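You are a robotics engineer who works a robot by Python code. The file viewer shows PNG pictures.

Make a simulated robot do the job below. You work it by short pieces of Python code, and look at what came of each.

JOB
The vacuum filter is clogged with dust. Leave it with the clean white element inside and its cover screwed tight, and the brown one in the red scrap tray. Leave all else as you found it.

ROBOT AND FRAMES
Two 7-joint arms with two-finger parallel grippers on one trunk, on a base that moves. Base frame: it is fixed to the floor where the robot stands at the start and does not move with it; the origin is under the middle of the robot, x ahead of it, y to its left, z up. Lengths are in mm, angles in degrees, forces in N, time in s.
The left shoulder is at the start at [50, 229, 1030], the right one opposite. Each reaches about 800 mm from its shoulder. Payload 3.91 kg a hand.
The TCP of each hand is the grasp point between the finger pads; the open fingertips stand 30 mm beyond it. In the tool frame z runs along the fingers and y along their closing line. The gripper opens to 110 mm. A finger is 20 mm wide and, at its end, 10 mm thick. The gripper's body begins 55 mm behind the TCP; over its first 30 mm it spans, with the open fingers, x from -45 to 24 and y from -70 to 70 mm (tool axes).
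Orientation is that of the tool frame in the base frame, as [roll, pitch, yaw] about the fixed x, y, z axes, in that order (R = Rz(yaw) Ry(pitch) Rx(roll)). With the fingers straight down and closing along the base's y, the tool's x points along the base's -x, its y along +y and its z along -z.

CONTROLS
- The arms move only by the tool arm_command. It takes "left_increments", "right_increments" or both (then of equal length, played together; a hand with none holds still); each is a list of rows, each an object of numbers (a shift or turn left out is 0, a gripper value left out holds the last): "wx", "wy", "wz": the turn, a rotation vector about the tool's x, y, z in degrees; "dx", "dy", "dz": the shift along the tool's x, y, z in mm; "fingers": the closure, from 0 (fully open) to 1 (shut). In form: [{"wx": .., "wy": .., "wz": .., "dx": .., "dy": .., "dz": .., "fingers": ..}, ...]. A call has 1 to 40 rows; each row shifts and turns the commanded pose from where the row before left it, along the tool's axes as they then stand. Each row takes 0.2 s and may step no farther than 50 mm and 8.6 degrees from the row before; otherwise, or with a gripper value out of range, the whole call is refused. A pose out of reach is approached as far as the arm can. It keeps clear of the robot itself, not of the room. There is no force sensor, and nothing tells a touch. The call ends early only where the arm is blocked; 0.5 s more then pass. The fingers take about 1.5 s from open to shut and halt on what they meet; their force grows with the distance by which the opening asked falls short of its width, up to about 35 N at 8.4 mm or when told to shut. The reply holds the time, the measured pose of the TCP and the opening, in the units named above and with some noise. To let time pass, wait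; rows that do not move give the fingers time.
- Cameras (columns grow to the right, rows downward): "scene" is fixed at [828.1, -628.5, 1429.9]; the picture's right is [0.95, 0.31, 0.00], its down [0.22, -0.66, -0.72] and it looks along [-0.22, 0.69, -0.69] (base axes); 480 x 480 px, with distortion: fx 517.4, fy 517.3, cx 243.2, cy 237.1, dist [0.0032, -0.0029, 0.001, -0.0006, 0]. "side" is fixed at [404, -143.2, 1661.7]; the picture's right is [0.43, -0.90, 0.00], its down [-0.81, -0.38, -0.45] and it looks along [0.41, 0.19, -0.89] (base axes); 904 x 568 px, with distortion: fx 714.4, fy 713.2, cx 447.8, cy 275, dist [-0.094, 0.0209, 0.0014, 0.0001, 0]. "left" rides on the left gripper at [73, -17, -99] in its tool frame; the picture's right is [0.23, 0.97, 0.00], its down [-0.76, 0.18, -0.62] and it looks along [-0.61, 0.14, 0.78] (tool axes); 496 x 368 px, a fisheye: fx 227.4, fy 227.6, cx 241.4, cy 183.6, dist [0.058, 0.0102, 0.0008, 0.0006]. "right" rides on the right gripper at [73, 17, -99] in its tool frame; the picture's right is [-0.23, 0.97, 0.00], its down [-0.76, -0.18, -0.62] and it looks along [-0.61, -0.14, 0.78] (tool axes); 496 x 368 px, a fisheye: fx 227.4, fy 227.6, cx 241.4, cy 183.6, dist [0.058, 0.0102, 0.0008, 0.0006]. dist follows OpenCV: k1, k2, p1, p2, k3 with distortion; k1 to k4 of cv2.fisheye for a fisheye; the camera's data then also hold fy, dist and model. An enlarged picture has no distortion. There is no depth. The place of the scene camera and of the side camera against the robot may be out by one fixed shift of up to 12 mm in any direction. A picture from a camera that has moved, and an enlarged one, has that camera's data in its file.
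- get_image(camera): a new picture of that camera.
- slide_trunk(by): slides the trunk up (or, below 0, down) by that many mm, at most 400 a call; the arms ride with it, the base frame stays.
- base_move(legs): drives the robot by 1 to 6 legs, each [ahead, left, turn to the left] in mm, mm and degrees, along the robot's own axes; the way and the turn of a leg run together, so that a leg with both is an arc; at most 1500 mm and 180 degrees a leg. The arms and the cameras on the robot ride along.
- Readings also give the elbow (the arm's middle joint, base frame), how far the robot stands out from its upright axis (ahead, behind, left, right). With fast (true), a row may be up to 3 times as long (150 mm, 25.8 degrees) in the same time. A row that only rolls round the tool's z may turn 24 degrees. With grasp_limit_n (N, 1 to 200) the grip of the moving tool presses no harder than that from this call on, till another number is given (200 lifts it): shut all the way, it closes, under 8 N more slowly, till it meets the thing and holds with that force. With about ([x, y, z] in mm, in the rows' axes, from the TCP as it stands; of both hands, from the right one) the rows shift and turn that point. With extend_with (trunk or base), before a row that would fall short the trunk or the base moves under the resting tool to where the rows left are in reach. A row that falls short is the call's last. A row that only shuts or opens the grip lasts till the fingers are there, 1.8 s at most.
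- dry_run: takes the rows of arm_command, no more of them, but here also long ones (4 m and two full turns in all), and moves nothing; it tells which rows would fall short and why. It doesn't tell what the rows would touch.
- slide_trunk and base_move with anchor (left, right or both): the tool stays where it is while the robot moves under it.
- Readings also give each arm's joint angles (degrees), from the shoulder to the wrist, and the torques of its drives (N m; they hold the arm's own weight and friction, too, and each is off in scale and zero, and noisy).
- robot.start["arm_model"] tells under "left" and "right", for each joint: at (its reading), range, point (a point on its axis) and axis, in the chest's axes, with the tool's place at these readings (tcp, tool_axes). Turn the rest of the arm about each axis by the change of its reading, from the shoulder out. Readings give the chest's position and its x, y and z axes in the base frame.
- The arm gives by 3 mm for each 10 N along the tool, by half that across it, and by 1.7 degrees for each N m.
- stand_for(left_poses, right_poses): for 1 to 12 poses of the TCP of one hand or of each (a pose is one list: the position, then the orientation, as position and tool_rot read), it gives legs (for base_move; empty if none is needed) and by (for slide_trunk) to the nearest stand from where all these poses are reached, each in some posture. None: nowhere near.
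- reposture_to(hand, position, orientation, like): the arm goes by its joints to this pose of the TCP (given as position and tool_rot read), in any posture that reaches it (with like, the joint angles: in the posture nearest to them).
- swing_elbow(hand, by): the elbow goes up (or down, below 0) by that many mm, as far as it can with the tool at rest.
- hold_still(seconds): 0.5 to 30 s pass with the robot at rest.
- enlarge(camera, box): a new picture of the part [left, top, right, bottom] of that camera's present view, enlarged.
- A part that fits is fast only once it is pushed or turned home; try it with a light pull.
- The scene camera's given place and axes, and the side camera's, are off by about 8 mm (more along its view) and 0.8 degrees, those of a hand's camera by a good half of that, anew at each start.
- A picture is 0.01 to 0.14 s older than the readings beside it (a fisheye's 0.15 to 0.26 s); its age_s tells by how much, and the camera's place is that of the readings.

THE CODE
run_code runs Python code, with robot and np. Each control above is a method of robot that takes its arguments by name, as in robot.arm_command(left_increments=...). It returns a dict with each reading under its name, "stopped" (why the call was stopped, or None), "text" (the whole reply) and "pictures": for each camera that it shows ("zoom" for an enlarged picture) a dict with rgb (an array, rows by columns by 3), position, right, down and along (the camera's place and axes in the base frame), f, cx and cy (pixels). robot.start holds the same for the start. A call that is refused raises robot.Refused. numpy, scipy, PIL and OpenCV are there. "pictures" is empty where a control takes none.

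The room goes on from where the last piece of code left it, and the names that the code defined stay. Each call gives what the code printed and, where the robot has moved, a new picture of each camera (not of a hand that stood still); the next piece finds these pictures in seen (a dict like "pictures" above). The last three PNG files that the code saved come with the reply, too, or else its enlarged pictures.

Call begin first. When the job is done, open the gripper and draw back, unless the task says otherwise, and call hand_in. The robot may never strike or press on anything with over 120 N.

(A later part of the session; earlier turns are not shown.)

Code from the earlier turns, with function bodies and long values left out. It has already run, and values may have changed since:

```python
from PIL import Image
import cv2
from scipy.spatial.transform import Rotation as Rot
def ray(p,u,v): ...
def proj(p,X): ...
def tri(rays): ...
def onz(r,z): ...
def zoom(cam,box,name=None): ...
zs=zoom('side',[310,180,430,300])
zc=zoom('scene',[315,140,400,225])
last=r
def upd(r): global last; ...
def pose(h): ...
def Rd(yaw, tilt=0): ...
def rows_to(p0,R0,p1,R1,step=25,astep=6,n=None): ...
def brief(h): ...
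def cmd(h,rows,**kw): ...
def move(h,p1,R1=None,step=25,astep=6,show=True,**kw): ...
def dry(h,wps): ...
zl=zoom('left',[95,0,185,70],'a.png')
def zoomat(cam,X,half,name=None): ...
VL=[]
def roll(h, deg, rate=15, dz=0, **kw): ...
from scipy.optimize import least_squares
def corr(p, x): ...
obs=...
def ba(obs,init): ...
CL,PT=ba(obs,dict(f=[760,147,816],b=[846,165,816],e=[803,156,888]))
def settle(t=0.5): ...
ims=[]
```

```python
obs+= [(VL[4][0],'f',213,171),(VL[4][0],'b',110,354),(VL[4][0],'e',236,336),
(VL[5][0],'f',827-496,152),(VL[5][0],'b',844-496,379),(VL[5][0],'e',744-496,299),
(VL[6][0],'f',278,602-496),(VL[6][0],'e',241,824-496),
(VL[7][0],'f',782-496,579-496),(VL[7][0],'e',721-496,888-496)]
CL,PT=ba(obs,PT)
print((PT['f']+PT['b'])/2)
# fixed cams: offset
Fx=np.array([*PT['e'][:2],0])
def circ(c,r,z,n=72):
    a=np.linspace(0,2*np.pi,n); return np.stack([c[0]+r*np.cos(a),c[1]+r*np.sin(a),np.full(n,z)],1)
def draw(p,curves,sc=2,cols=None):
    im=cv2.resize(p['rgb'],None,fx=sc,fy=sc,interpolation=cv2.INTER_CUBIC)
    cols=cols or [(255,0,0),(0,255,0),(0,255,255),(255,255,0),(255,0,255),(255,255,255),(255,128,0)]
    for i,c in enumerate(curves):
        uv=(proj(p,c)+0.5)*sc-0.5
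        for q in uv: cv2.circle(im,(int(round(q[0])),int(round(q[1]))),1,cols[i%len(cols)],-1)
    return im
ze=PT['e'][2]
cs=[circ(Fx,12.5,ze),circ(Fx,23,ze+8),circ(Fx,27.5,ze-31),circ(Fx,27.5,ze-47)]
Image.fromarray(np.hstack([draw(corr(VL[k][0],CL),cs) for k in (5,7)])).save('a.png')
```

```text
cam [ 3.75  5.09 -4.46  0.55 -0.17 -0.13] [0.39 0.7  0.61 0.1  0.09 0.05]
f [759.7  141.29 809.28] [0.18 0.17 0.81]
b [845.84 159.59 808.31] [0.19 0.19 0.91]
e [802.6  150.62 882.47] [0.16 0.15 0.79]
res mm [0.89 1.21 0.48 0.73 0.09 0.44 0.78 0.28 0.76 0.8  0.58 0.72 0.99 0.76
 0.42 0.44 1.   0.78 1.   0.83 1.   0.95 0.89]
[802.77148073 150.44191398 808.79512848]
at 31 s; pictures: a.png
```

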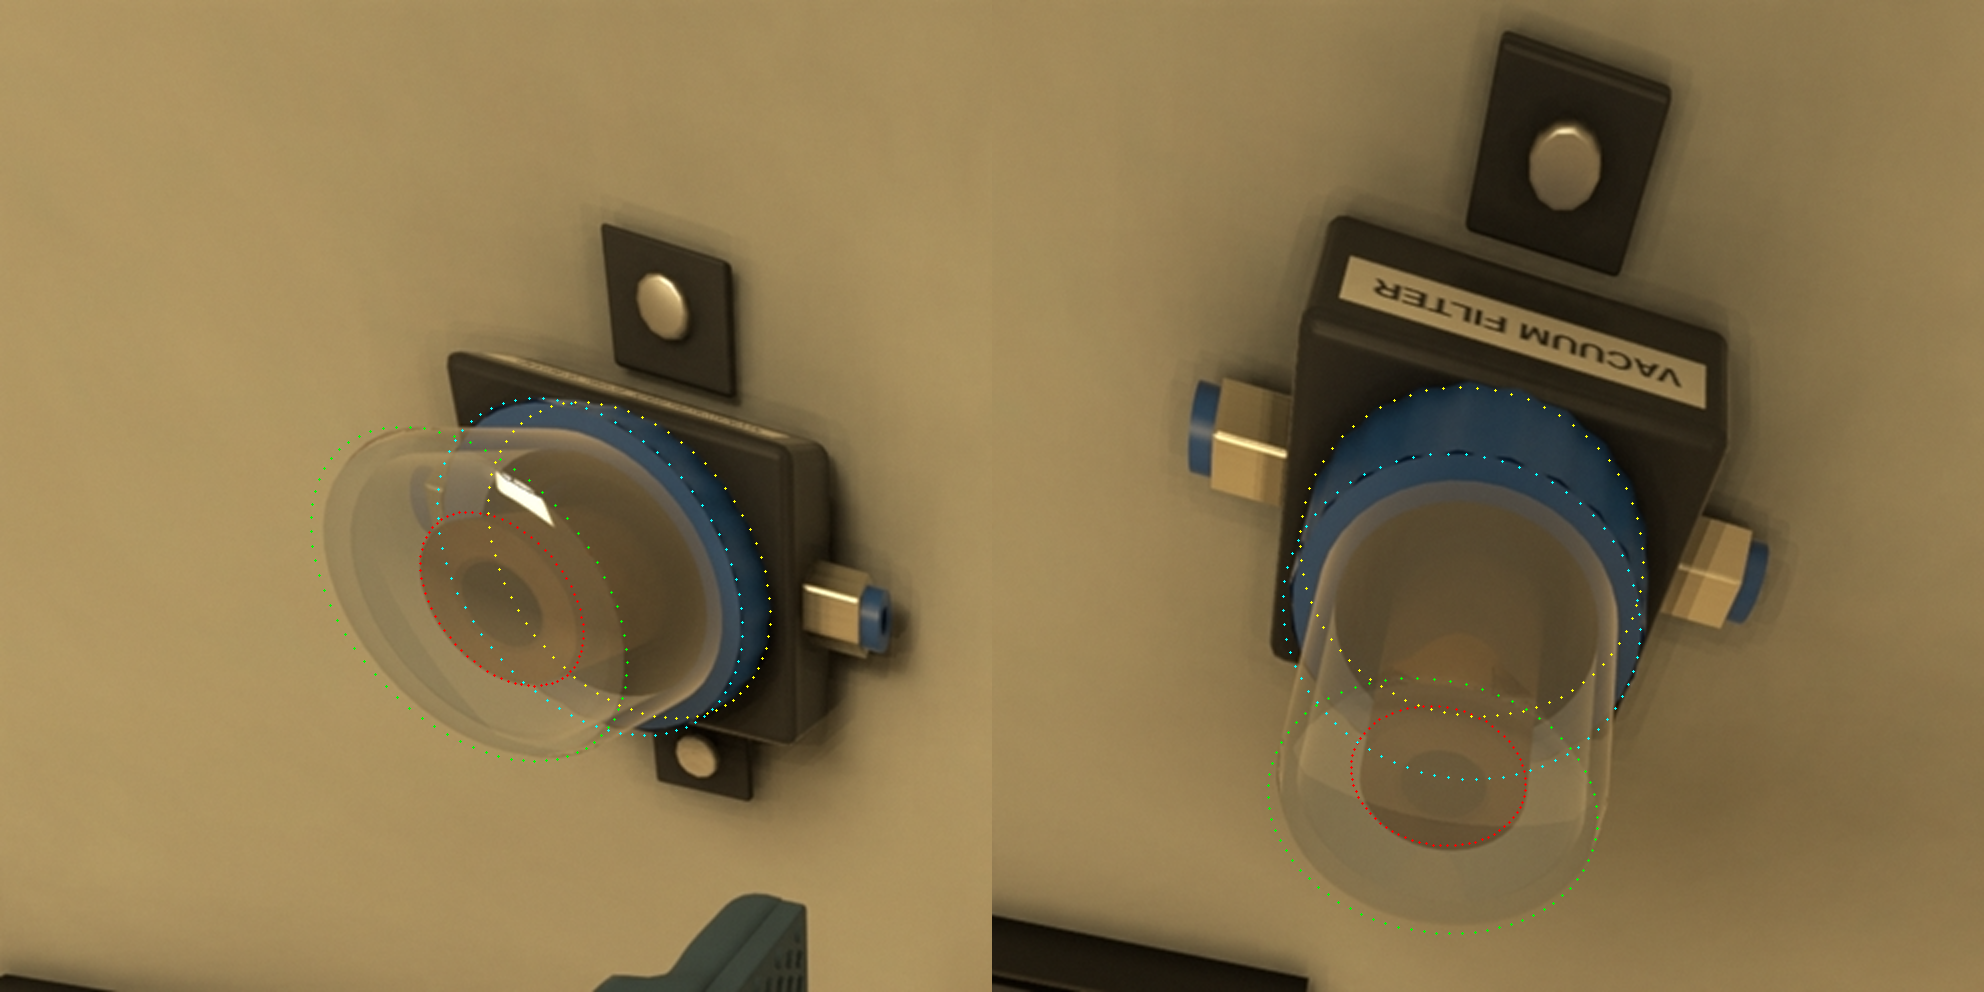

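```python
Fx=np.array([802.7,150.5,0])
def P(xy,z): return np.array([xy[0],xy[1],z],float)
def goto(h,p1,R1=None,tol=0.4,atol=0.25,it=4,verbose=False,**kw):
    if R1 is None: R1=pose(h)[1]
    for i in range(it):
        move(h,p1,R1,show=False,**kw)
        if last['stopped']: break
        settle()
        p,R=pose(h); e=np.linalg.norm(p-p1); a=np.degrees((R.inv()*R1).magnitude())
        if verbose: print(i,(p-p1).round(1),round(a,2),last['chest position'])
        if e<tol and a<atol: break
    brief(h)
goto('left',P(Fx,950),Rd(12.7),verbose=True)
goto('left',P(Fx,950),Rd(-32),verbose=True)
z=zoom('scene',[315,110,410,225],'a.png')
```

```text
0 [-2.2  0.7 -0.6] 0.3 [344.4, -26.4, 1127.5]
1 [ 0.2 -0.5 -0.6] 0.37 [344.4, -26.4, 1127.5]
2 [0.4 0.4 0.3] 0.42 [344.4, -26.4, 1127.5]
3 [ 0.3 -0.9 -0.3] 0.36 [344.4, -26.4, 1127.5]
left t 36.1 p [803.0, 149.6, 949.7] rot [179.8, 0.0, -167.0] open 110.1 q [90.3, 23.5, -88.2, 88.7, -89.8, 92.1, -114.6] tq [13.78, -0.32, 6.92, 2.04, -0.02, -0.17, 0.16]  
0 [-0.5  1.2 -0.9] 0.1 [344.4, -26.4, 1127.5]
1 [-0.8  0.  -0.2] 0.1 [344.4, -26.4, 1127.5]
2 [ 0.5  0.  -1.3] 0.36 [344.4, -26.4, 1127.5]
3 [1.7 0.5 1.5] 0.46 [344.4, -26.4, 1127.5]
left t 41.5 p [804.4, 151.0, 951.5] rot [-179.8, 0.4, 147.9] open 110.1 q [90.0, 23.7, -87.6, 88.8, -90.0, 92.0, -159.8] tq [14.06, -0.15, 7.18, 1.92, -0.01, -0.16, 0.17]
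at 42 s; pictures: scene, left, side, a.png
```

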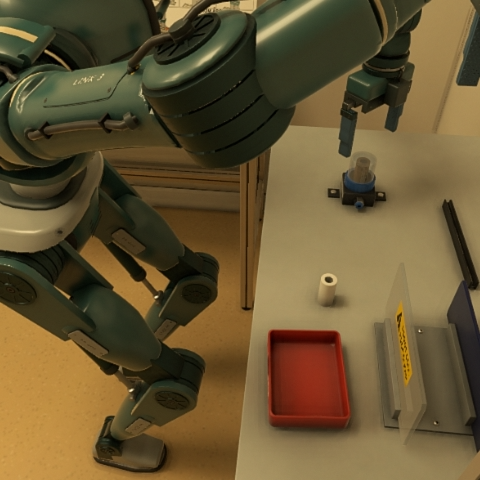

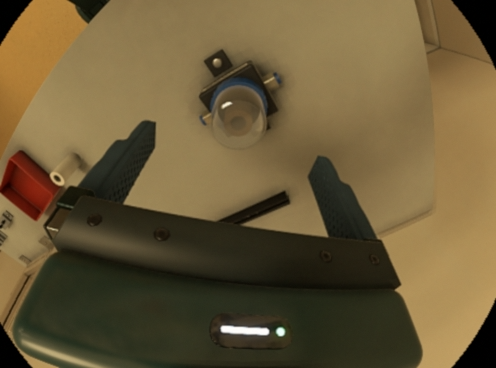

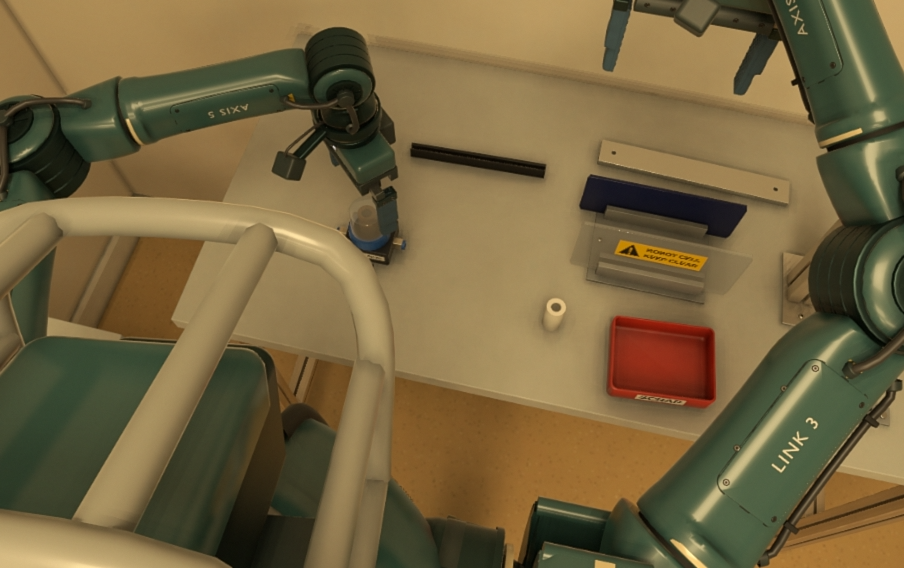

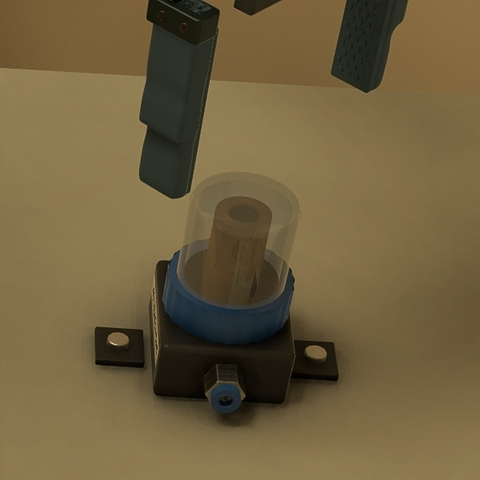

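```python
def shift(p,t):
    q=dict(p); q['position']=np.array(p['position'])+t; return q
def fitshift(ob):
    def res(t):
        out=list(t/30)
        for p,X,u,v in ob:
            o,d=ray(shift(p,t),u,v); out+=list(np.cross(X-o,d))
        return np.array(out)
    s=least_squares(res,np.zeros(3)); print(s.x.round(1),s.fun[3:].round(1)); return s.x
TS=fitshift([(zc,PT['f'],103,291),(zc,PT['e'],272,120),(zc,PT['b'],371,307)])
TD=fitshift([(zs,PT['f'],419,424),(zs,PT['e'],437,159)])
def tips(h,op=None):
    p,R=pose(h); op=op or last[h+'_opening']; out=[]
    for s in (-1,1):
        cs=np.array([[-10,s*op/2,30],[10,s*op/2,30],[10,s*(op/2+10),30],[-10,s*(op/2+10),30],[-10,s*op/2,30]])
        pts=np.vstack([np.linspace(cs[i],cs[i+1],8) for i in range(4)])
        out.append(p+R.apply(pts))
    return out
zz=zoom('left',[110,60,370,230])
a=draw(shift(z,TS),tips('left')+cs); b=draw(corr(zz,CL),tips('left')+cs); c=draw(zz,tips('left'))
Image.fromarray(a).save('a.png');Image.fromarray(np.vstack([b,c])).save('b.png')
```

```text
[  7.  -11.4  -4.6] [-0.4  0.2  0.3 -0.6 -0.1 -0.2  1.  -0.1 -0.1]
[ 6.2 -7.3 -2. ] [ 0.2  0.1  0.1 -0.1 -0.1 -0.1]
at 42 s; pictures: a.png, b.png
```

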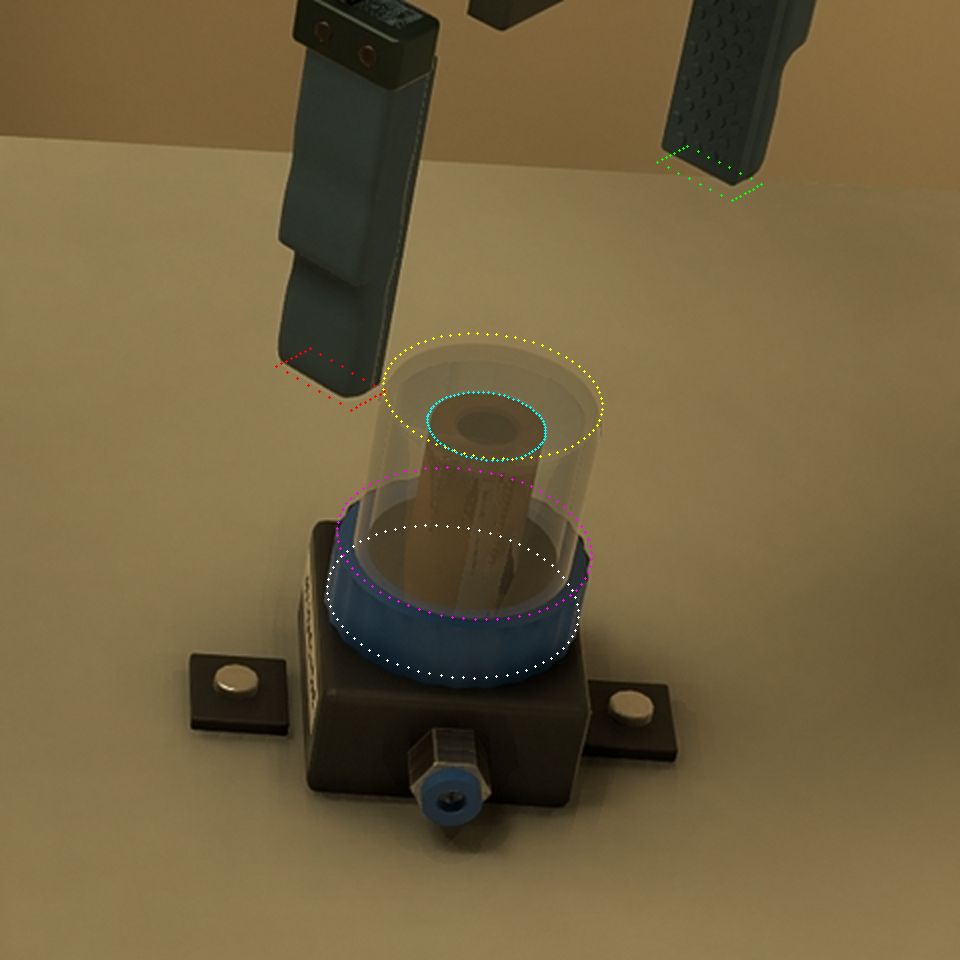

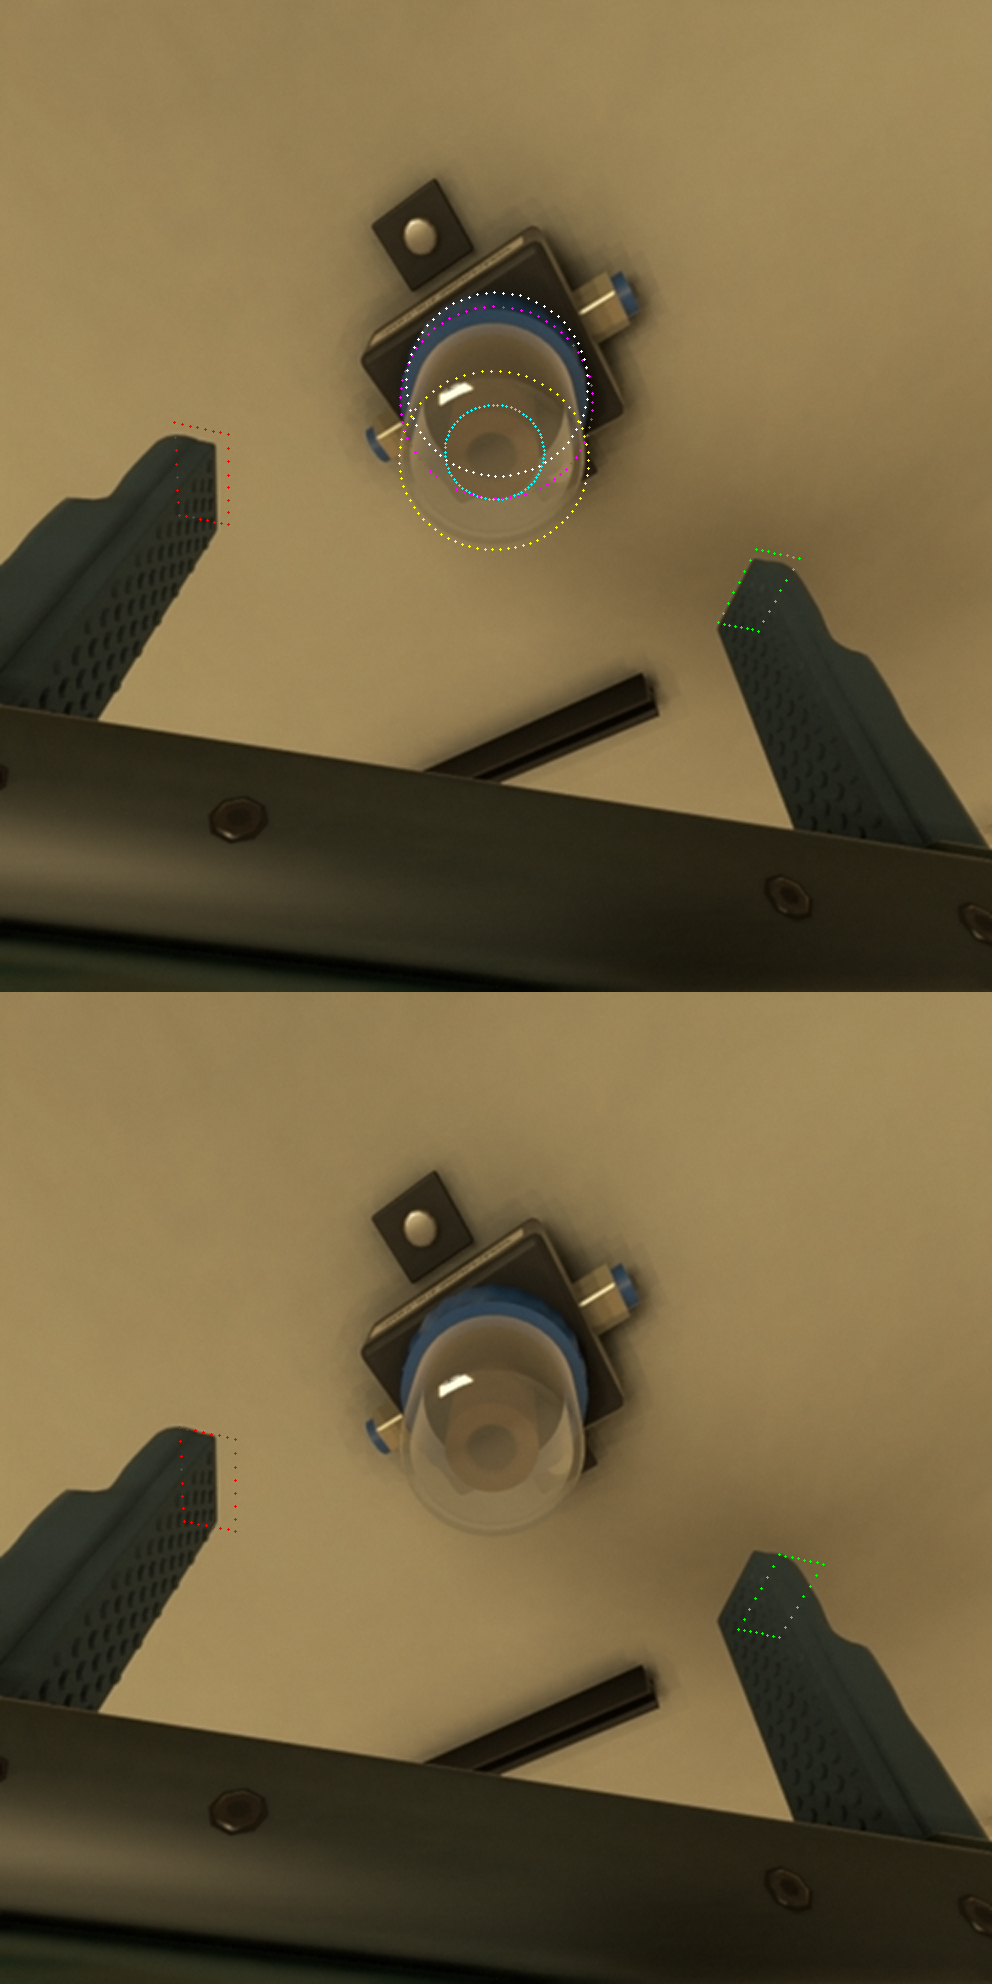

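```python
def ba2(obs,init,fixed,w=0.5):
    names=list(init)
    def res(x):
        out=list(x[:3]/3.0)+list(x[3:6]/0.4)
        for p,n,u,v in obs:
            i=6+3*names.index(n); X=x[i:i+3]
            o,d=ray(corr(p,x[:6]),u,v)
            out+=list(np.cross(X-o,d)/0.8)
        for p,X,u,v in fixed:
            o,d=ray(corr(p,x[:6]),u,v)
            out+=list(np.cross(X-o,d)/w)
        return np.array(out)
    s=least_squares(res,np.concatenate([np.zeros(6)]+[np.array(init[n],float) for n in names]))
    cov=np.linalg.inv(s.jac.T@s.jac); sd=np.sqrt(np.diag(cov))
    print('cam',s.x[:6].round(2),sd[:6].round(2))
    for k,n in enumerate(names): print(n,s.x[6+3*k:9+3*k].round(2),sd[6+3*k:9+3*k].round(2))
    print('res',(np.linalg.norm(s.fun[6:].reshape(-1,3),axis=1)).round(2))
    return s.x[:6],{n:s.x[6+3*k:9+3*k] for k,n in enumerate(names)}
p,R=pose('left')
fixL=[(zz,p+R.apply(t),u/2,v/2) for t,u,v in [([9,-55,30],215,444),([-9,-55,30],217,524),([9,55,30],753,560),([-9,55,30],718,629)]]
CL,PT=ba2(obs,PT,fixL)
TS=fitshift([(zc,PT['f'],103,291),(zc,PT['e'],272,120),(zc,PT['b'],371,307)])
TD=fitshift([(zs,PT['f'],419,424),(zs,PT['e'],437,159)])
```

```text
cam [ 5.    2.93 -2.02  0.48 -0.36 -0.26] [0.53 0.47 0.56 0.14 0.13 0.09]
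f [759.88 141.43 806.66] [0.35 0.34 0.88]
b [845.87 159.53 805.47] [0.38 0.38 1.09]
e [802.61 150.79 879.66] [0.32 0.3  0.67]
res [1.08 1.83 0.43 0.5  0.75 0.5  1.76 0.44 0.77 1.   0.46 0.92 1.16 1.36
 0.71 0.98 1.16 0.68 1.06 0.9  1.33 1.9  2.09 1.46 1.53 0.43 1.  ]
[  7.  -10.7  -7.8] [-0.6  0.2  0.3 -0.6 -0.2 -0.2  1.2 -0.1 -0.1]
[ 6.8 -6.7 -5.9] [ 0.2  0.1  0.1 -0.1 -0.1 -0.1]
at 42 s; pictures: none, as the robot has not moved
```

```python
move('left',P(Fx,915),Rd(-32),step=12); settle()
move('left',P(Fx,882),Rd(-32),step=8); settle(); brief('left')
def grip(h,c,n=1,**kw):
    r=cmd(h,[dict(fingers=c)]*n,**kw); brief(h); return r
grip('left',0.45)
z=zoom('scene',[315,110,410,225],'a.png'); zz=zoom('left',[150,90,330,250],'b.png')
```

```text
left t 42.7 p [802.5, 150.0, 915.4] rot [179.9, 0.2, 147.8] open 110.1 q [86.7, 23.5, -90.2, 88.7, -93.2, 88.4, -159.5] tq [13.96, 0.42, 7.26, 2.11, -0.08, -0.18, 0.09]  
left t 44.7 p [802.7, 149.1, 882.0] rot [179.9, 0.1, 147.8] open 110.1 q [83.6, 23.2, -92.0, 87.9, -95.8, 85.3, -159.7] tq [13.56, -0.88, 7.13, 1.84, -0.02, -0.16, 0.05]  
left t 45.2 p [802.8, 148.9, 881.9] rot [179.9, 0.1, 147.8] open 110.1 q [83.6, 23.2, -92.0, 87.9, -95.8, 85.3, -159.8] tq [14.28, -0.41, 7.25, 2.51, 0.02, -0.13, 0.07]  
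left t 46.1 p [803.0, 148.9, 882.0] rot [-179.9, -0.2, 148.2] open 60.8 q [83.6, 23.1, -91.9, 87.6, -95.6, 85.5, -159.6] tq [14.75, 0.13, 7.05, 2.03, 0.0, -0.15, 0.09]
at 46 s; pictures: scene, left, side, a.png, b.png
```

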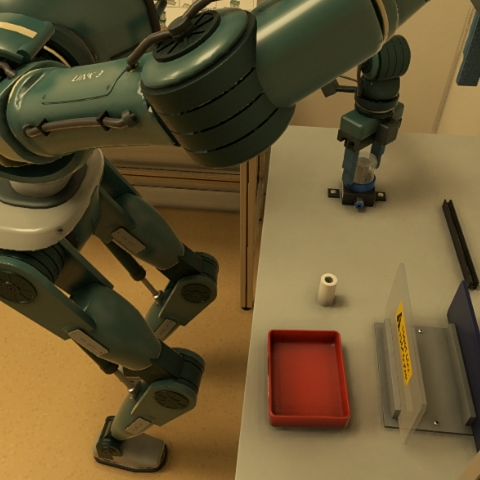

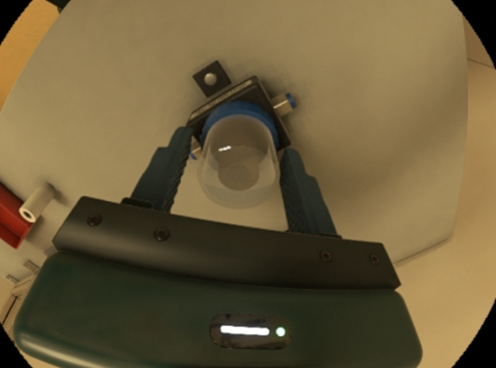

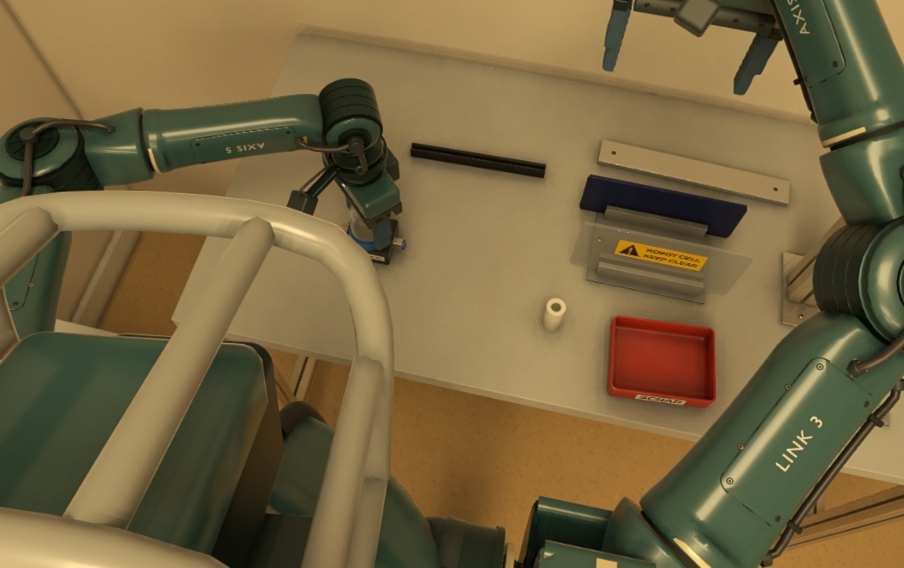

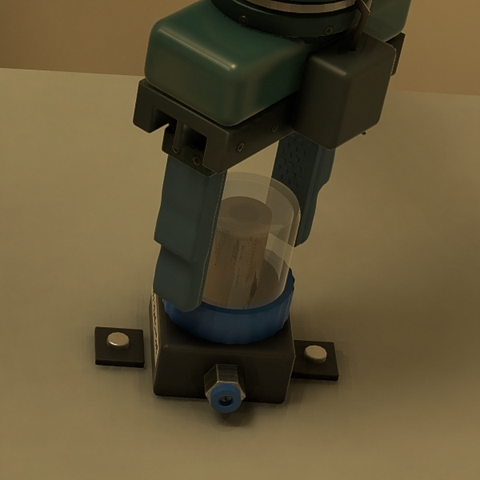

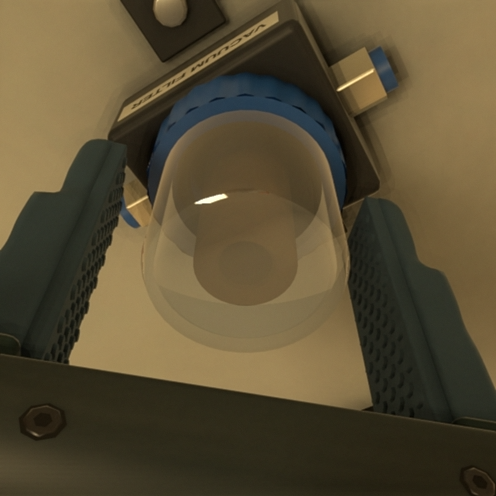

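```python
def nudge(h,d,n=1,**kw):
    p,R=pose(h); dl=R.inv().apply(np.array(d,float)/n)
    r=cmd(h,[dict(dx=float(dl[0]),dy=float(dl[1]),dz=float(dl[2]))]*n,**kw); brief(h); return r
nudge('left',[0,1.3,0])
grip('left',1.0); settle(); brief('left')
z0=zoom('left',[170,90,310,200])
for i in range(3):
    roll('left',8,rate=4)
z1=zoom('left',[170,90,310,200])
Image.fromarray(np.hstack([z0['rgb'],z1['rgb']])).save('a.png')
```

```text
left t 46.6 p [802.6, 152.8, 881.3] rot [-179.9, -0.2, 148.2] open 60.8 q [83.6, 23.4, -91.9, 87.6, -95.6, 85.4, -159.9] tq [14.31, -0.16, 7.45, 1.92, 0.02, -0.15, 0.06]  
left t 47.7 p [802.0, 150.6, 883.6] rot [-179.7, -0.1, 148.1] open 45.6 q [83.5, 23.3, -91.9, 87.6, -95.5, 85.4, -160.0] tq [14.95, 0.54, 6.99, 1.56, -0.49, -0.23, 0.08]  
left t 48.2 p [802.0, 150.6, 883.6] rot [-179.7, -0.1, 148.1] open 45.6 q [83.5, 23.3, -91.9, 87.6, -95.5, 85.5, -160.0] tq [14.45, 0.43, 7.36, 1.36, -0.48, -0.25, 0.07]  
left t 48.9 p [801.9, 150.5, 883.6] rot [-179.8, -0.2, 155.2] open 45.6 q [83.4, 23.4, -91.6, 87.7, -95.6, 85.5, -152.9] tq [14.49, 1.06, 7.0, 0.94, -0.51, 0.17, 0.4]  
left t 49.7 p [801.8, 150.4, 883.6] rot [-179.7, -0.2, 163.5] open 45.6 q [83.2, 23.4, -91.4, 87.7, -95.8, 85.7, -144.6] tq [14.71, 1.01, 6.94, 0.88, -0.54, 0.13, 0.29]  
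left t 50.4 p [801.8, 150.2, 883.7] rot [-179.8, -0.3, 171.9] open 45.6 q [83.0, 23.4, -91.1, 87.8, -96.0, 85.9, -136.1] tq [14.04, 0.85, 6.51, 1.76, -0.24, 0.49, 0.24]
at 50 s; pictures: scene, left, side, a.png
```

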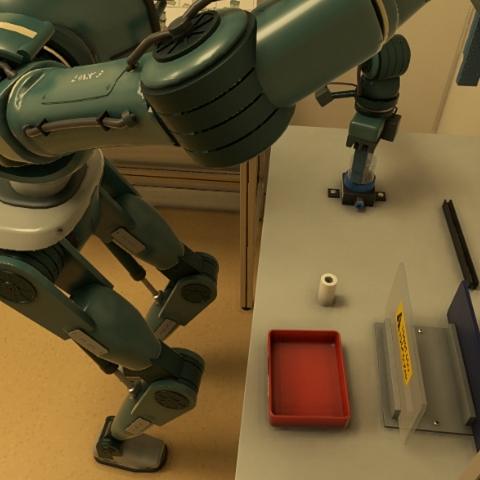

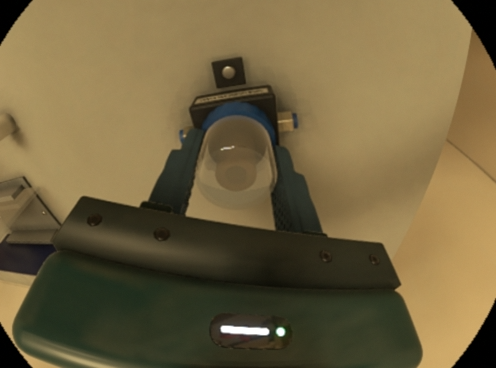

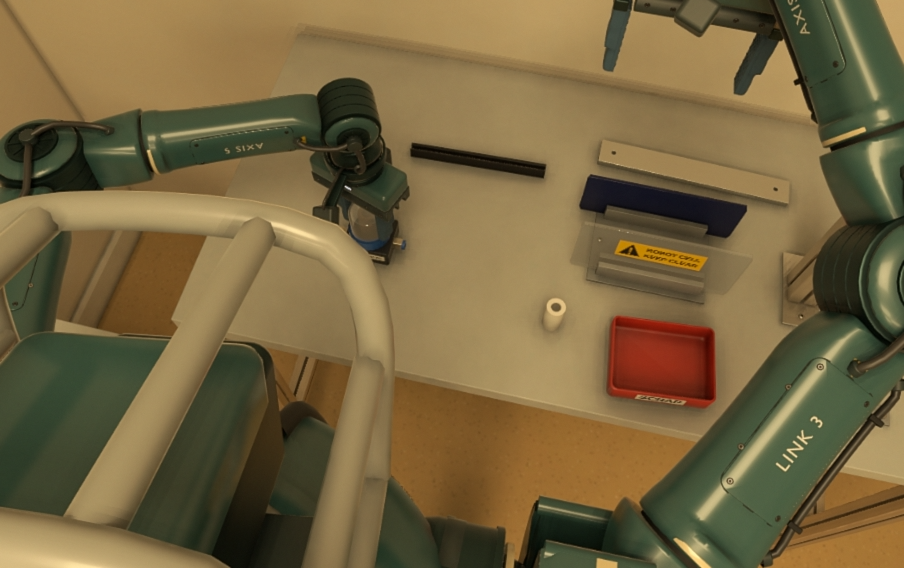

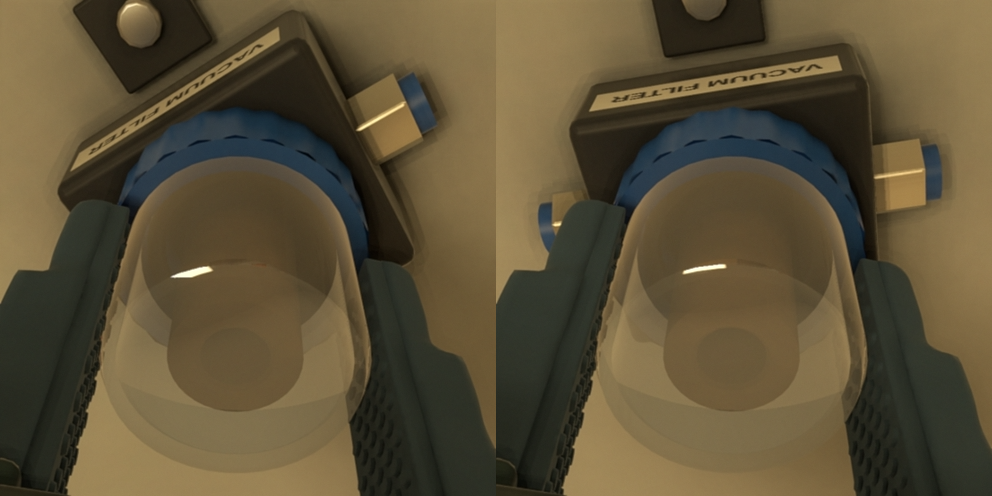

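```python
turned=24
for i in range(6):
    roll('left',48,rate=8,dz=0.4); turned+=48
z1=zoom('left',[170,90,310,200],'a.png'); z=zoom('scene',[315,140,400,225],'b.png'); print(turned)
```

```text
left t 51.9 p [802.1, 150.4, 882.1] rot [-179.9, -0.2, -140.2] open 45.6 q [81.8, 23.4, -89.4, 87.9, -97.2, 86.9, -88.2] tq [15.11, 2.5, 7.4, 0.91, -0.79, 0.85, 0.17]  
left t 53.4 p [801.6, 150.5, 882.0] rot [-179.8, -0.2, -92.2] open 45.6 q [82.1, 23.5, -89.0, 88.2, -97.2, 87.3, -40.2] tq [14.22, 3.01, 6.2, 1.25, -0.45, 1.47, 0.24]  
left t 54.9 p [803.5, 150.3, 883.6] rot [-179.8, -0.1, -44.0] open 45.6 q [80.8, 23.2, -87.2, 87.8, -98.6, 88.7, 7.7] tq [14.16, 3.66, 6.99, 1.69, -0.4, 1.34, 0.15]  
left t 56.4 p [803.4, 149.1, 883.0] rot [-179.9, -0.1, 3.9] open 45.6 q [79.2, 23.1, -84.9, 87.7, -100.1, 90.4, 55.3] tq [14.07, 1.26, 6.99, 2.75, 0.07, 0.71, 0.12]  
left t 57.9 p [802.7, 151.2, 883.8] rot [-179.9, -0.1, 52.0] open 45.6 q [77.4, 23.0, -82.3, 87.8, -101.8, 92.3, 103.2] tq [14.44, 1.15, 7.38, 3.4, 0.11, 0.71, 0.14]  
left t 59.4 p [801.5, 151.8, 884.4] rot [-179.8, -0.1, 100.4] open 45.6 q [76.2, 22.8, -80.5, 87.9, -102.8, 93.7, 151.2] tq [15.75, -0.46, 8.77, 3.33, -0.1, -0.1, 0.16]  
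312
at 59 s; pictures: scene, left, side, a.png, b.png
```

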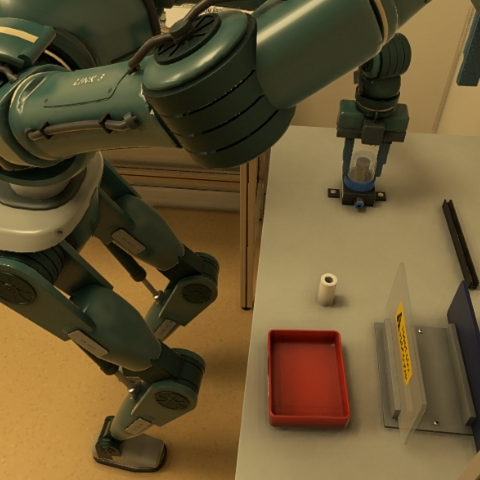

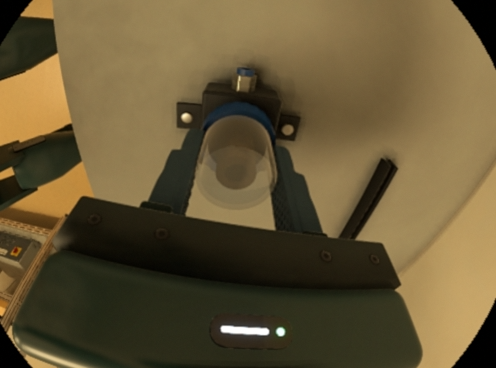

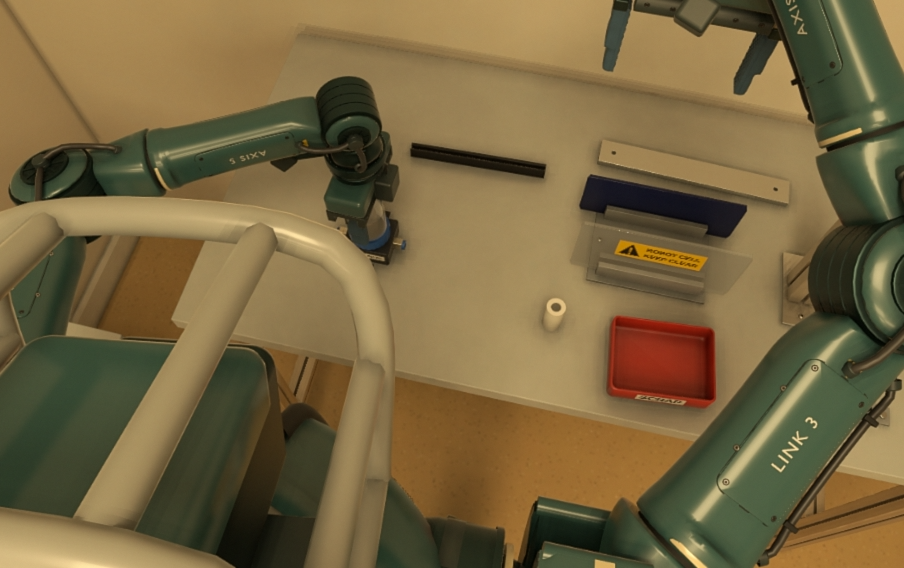

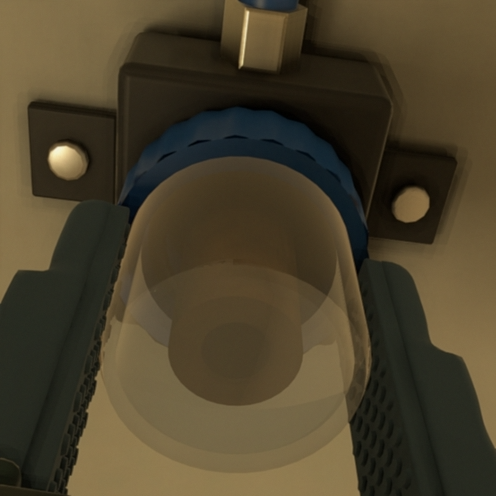

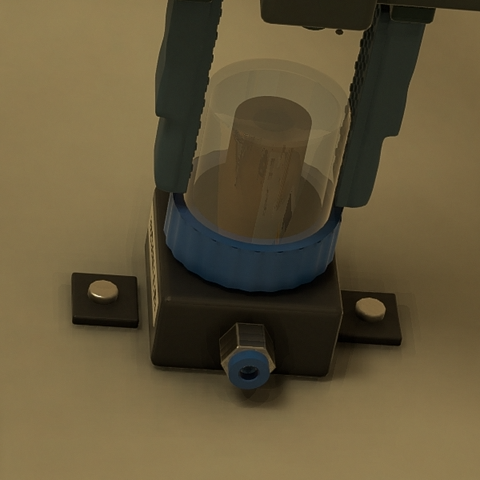

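```python
nudge('left',[0,0,4],n=2); settle(); brief('left')
z2=zoom('scene',[315,140,400,225])
Image.fromarray(np.hstack([zc['rgb'],z['rgb'],z2['rgb']])).save('a.png')
```

```text
left t 60.0 p [801.5, 151.8, 884.4] rot [-179.8, -0.1, 100.4] open 45.6 q [76.2, 22.9, -80.4, 88.0, -102.8, 93.7, 151.2] tq [20.3, 0.28, 10.79, 3.97, -0.06, 0.21, 0.09]  
left t 60.5 p [801.5, 151.9, 884.4] rot [-179.8, -0.1, 100.4] open 45.6 q [76.2, 22.9, -80.4, 88.0, -102.8, 93.7, 151.2] tq [20.46, -0.65, 12.01, 3.18, -0.34, -0.01, 0.05]
at 61 s; pictures: scene, side, a.png
```

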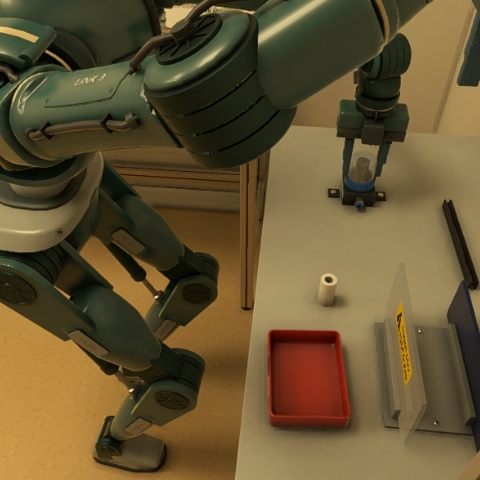

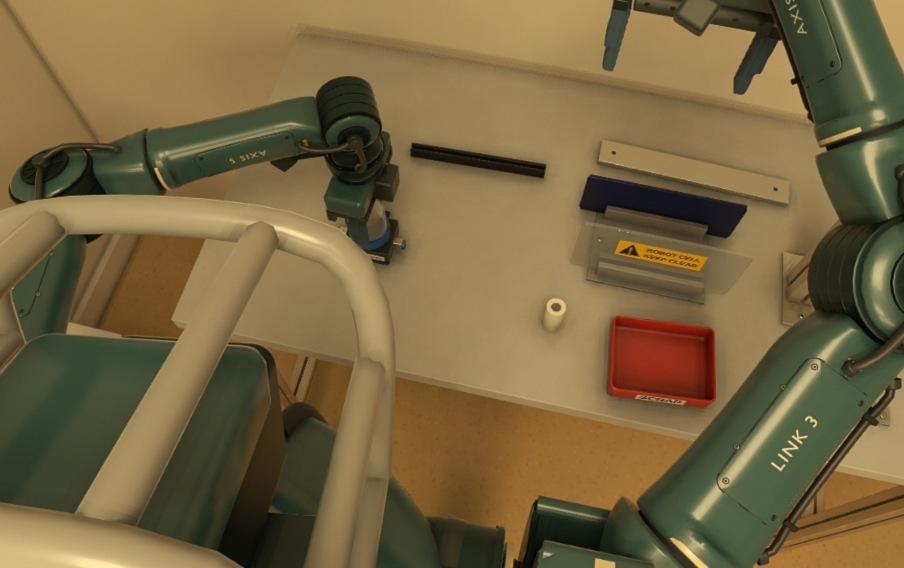

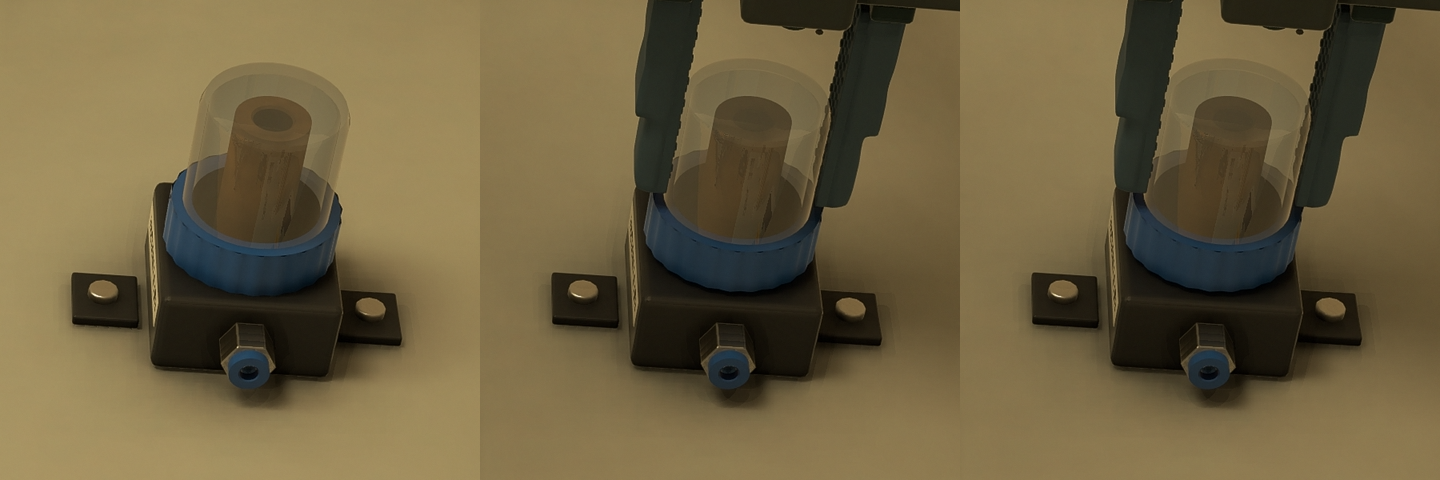

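```python
nudge('left',[0,0,-4.5],n=2)
grip('left',0.36)
roll('left',-312,rate=20); settle(); brief('left')
goto('left',P(Fx,882.5),Rd(-32),tol=1.0,atol=0.4,it=2)
grip('left',1.0); settle(); brief('left')
zg=zoom('left',[170,90,310,200],'a.png')
```

```text
left t 61.1 p [801.5, 151.9, 884.4] rot [-179.8, -0.1, 100.4] open 45.6 q [76.1, 22.8, -80.4, 87.8, -102.9, 93.7, 151.1] tq [16.81, -0.92, 9.73, 2.82, -0.61, -0.54, 0.02]  
left t 62.1 p [802.1, 151.3, 884.5] rot [-179.9, -0.1, 100.4] open 70.6 q [76.3, 22.8, -80.4, 87.8, -102.8, 93.8, 151.1] tq [13.68, 0.33, 7.0, 3.07, -0.03, -0.08, 0.13]  
left t 65.7 p [801.6, 151.1, 884.8] rot [180.0, -0.2, 148.3] open 70.6 q [84.5, 23.3, -91.7, 87.9, -95.0, 86.2, -159.6] tq [14.04, -0.04, 7.37, 2.06, 0.06, -0.06, 0.07]  
left t 66.2 p [801.7, 151.3, 885.0] rot [180.0, -0.3, 148.3] open 70.6 q [84.5, 23.3, -91.7, 87.8, -95.0, 86.3, -159.6] tq [14.05, 0.21, 7.44, 2.21, 0.02, -0.12, 0.11]  
left t 67.1 p [803.0, 151.4, 882.7] rot [-179.7, -0.1, 147.8] open 70.6 q [84.1, 23.4, -91.6, 87.9, -95.1, 85.6, -160.2] tq [14.07, 0.3, 7.4, 2.26, 0.09, -0.1, 0.13]  
left t 68.3 p [803.0, 151.3, 882.8] rot [-179.7, -0.1, 147.8] open 46.6 q [84.1, 23.4, -91.7, 87.9, -95.2, 85.6, -160.2] tq [13.98, 0.1, 6.76, 2.4, 0.03, -0.09, 0.14]  
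left t 68.8 p [803.0, 151.3, 882.8] rot [-179.7, -0.1, 147.8] open 46.6 q [84.1, 23.4, -91.7, 87.9, -95.2, 85.6, -160.2] tq [14.17, -0.22, 7.02, 2.58, -0.03, -0.05, 0.09]
at 69 s; pictures: scene, left, side, a.png
```

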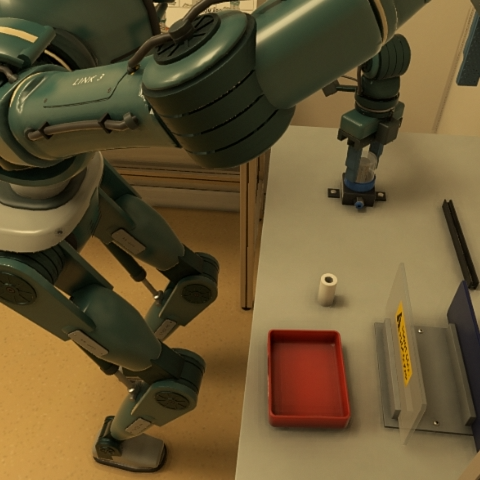

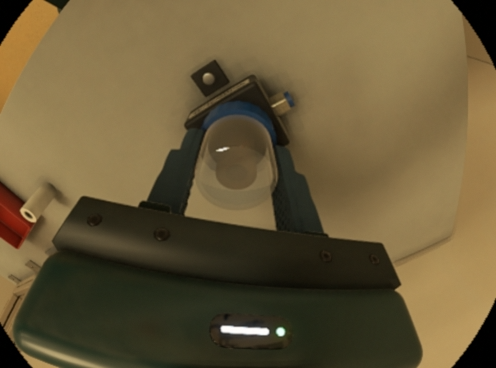

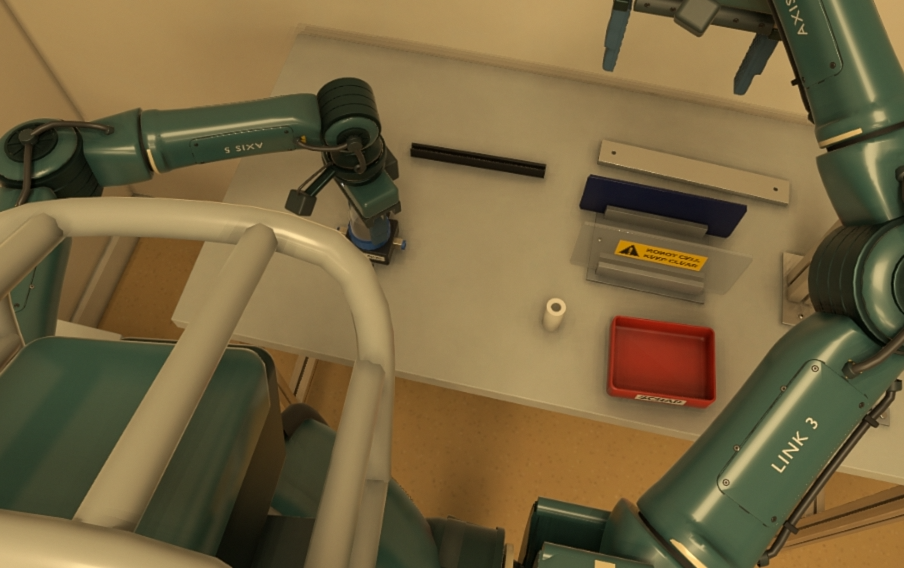

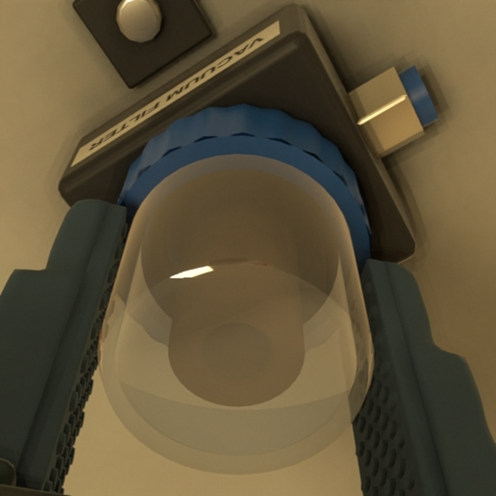

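```python
pg=pose('left')
nudge('left',[0,0,2.5])
z_ref=last['left_position'][2]; t2=0
for i in range(13):
    roll('left',24,rate=8,dz=0.13); t2+=24
    if last['left_joint torques'][0]<15.0 and last['left_position'][2]>z_ref+t2*0.0055+1.5: break
print(t2)
z2=zoom('scene',[315,140,400,225],'a.png')
```

```text
left t 69.2 p [803.0, 151.3, 882.8] rot [-179.7, -0.1, 147.8] open 46.6 q [84.1, 23.4, -91.7, 87.8, -95.1, 85.7, -160.2] tq [16.24, 0.85, 8.61, 2.12, -0.19, -0.08, 0.07]  
left t 70.3 p [803.0, 151.2, 882.9] rot [-179.8, 0.1, 171.6] open 46.6 q [83.7, 23.4, -91.0, 87.9, -95.6, 86.1, -136.4] tq [16.64, -0.5, 9.45, 1.51, -0.32, -0.49, 0.2]  
left t 71.3 p [802.7, 150.7, 882.2] rot [-179.8, 0.1, -164.3] open 46.6 q [84.6, 23.4, -91.8, 88.1, -94.9, 85.7, -112.1] tq [16.8, -0.18, 9.35, 1.34, -0.47, -0.49, 0.16]  
left t 72.2 p [802.7, 150.7, 882.3] rot [-179.8, 0.1, -140.3] open 46.6 q [84.1, 23.4, -91.2, 88.1, -95.4, 86.2, -88.1] tq [16.64, 0.08, 9.17, 1.18, -0.52, -0.12, 0.12]  
left t 73.1 p [802.7, 150.7, 882.4] rot [-179.9, 0.1, -116.2] open 46.6 q [83.6, 23.4, -90.4, 88.1, -96.0, 86.8, -64.1] tq [16.23, 0.33, 9.1, 1.22, -0.55, -0.27, 0.18]  
left t 74.0 p [802.7, 150.7, 882.6] rot [-179.9, 0.0, -92.2] open 46.6 q [83.0, 23.4, -89.6, 88.1, -96.5, 87.4, -40.0] tq [16.66, 1.43, 8.72, 1.17, -0.64, 0.25, 0.14]  
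left t 74.9 p [802.8, 150.7, 882.7] rot [-179.9, 0.2, -68.0] open 46.6 q [82.4, 23.2, -88.7, 88.0, -97.1, 88.1, -16.1] tq [16.43, 0.89, 8.6, 1.4, -0.59, -0.34, 0.18]  
left t 75.8 p [803.0, 149.9, 884.7] rot [180.0, 0.0, -44.1] open 46.6 q [81.7, 23.3, -87.8, 88.0, -97.7, 88.8, 7.8] tq [16.27, 1.36, 8.6, 1.5, -0.63, 0.28, 0.15]  
left t 76.7 p [803.1, 149.9, 884.9] rot [-179.9, 0.1, -19.9] open 46.6 q [81.0, 23.1, -86.7, 87.8, -98.3, 89.6, 31.9] tq [16.62, 0.42, 8.96, 1.73, -0.61, -0.36, 0.19]  
left t 77.6 p [803.1, 150.0, 885.0] rot [-179.8, 0.1, 3.7] open 46.6 q [80.2, 23.1, -85.6, 87.8, -99.0, 90.3, 55.3] tq [15.36, 0.01, 7.73, 2.0, -0.25, -0.04, 0.14]  
left t 78.7 p [803.1, 150.0, 885.1] rot [-179.8, 0.1, 28.0] open 46.6 q [79.3, 23.0, -84.4, 87.7, -99.8, 91.1, 79.4] tq [14.07, -0.15, 7.31, 2.27, -0.11, -0.22, 0.16]  
left t 79.6 p [804.0, 150.1, 884.5] rot [-179.8, 0.2, 52.0] open 46.6 q [78.4, 22.9, -83.1, 87.6, -100.6, 92.0, 103.1] tq [15.38, -0.17, 8.2, 2.44, -0.67, -0.31, 0.14]  
left t 80.5 p [803.9, 150.2, 884.6] rot [-179.7, 0.2, 75.9] open 46.6 q [77.4, 22.9, -81.7, 87.7, -101.6, 92.9, 127.0] tq [15.51, 0.29, 8.22, 2.86, -0.54, -0.36, 0.11]  
left t 81.4 p [803.9, 150.2, 884.7] rot [-179.9, 0.0, 99.7] open 46.6 q [76.3, 22.7, -80.2, 87.8, -102.6, 93.9, 150.5] tq [15.43, 0.1, 8.21, 2.25, -0.64, -0.34, 0.14]  
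312
at 81 s; pictures: scene, left, side, a.png
```

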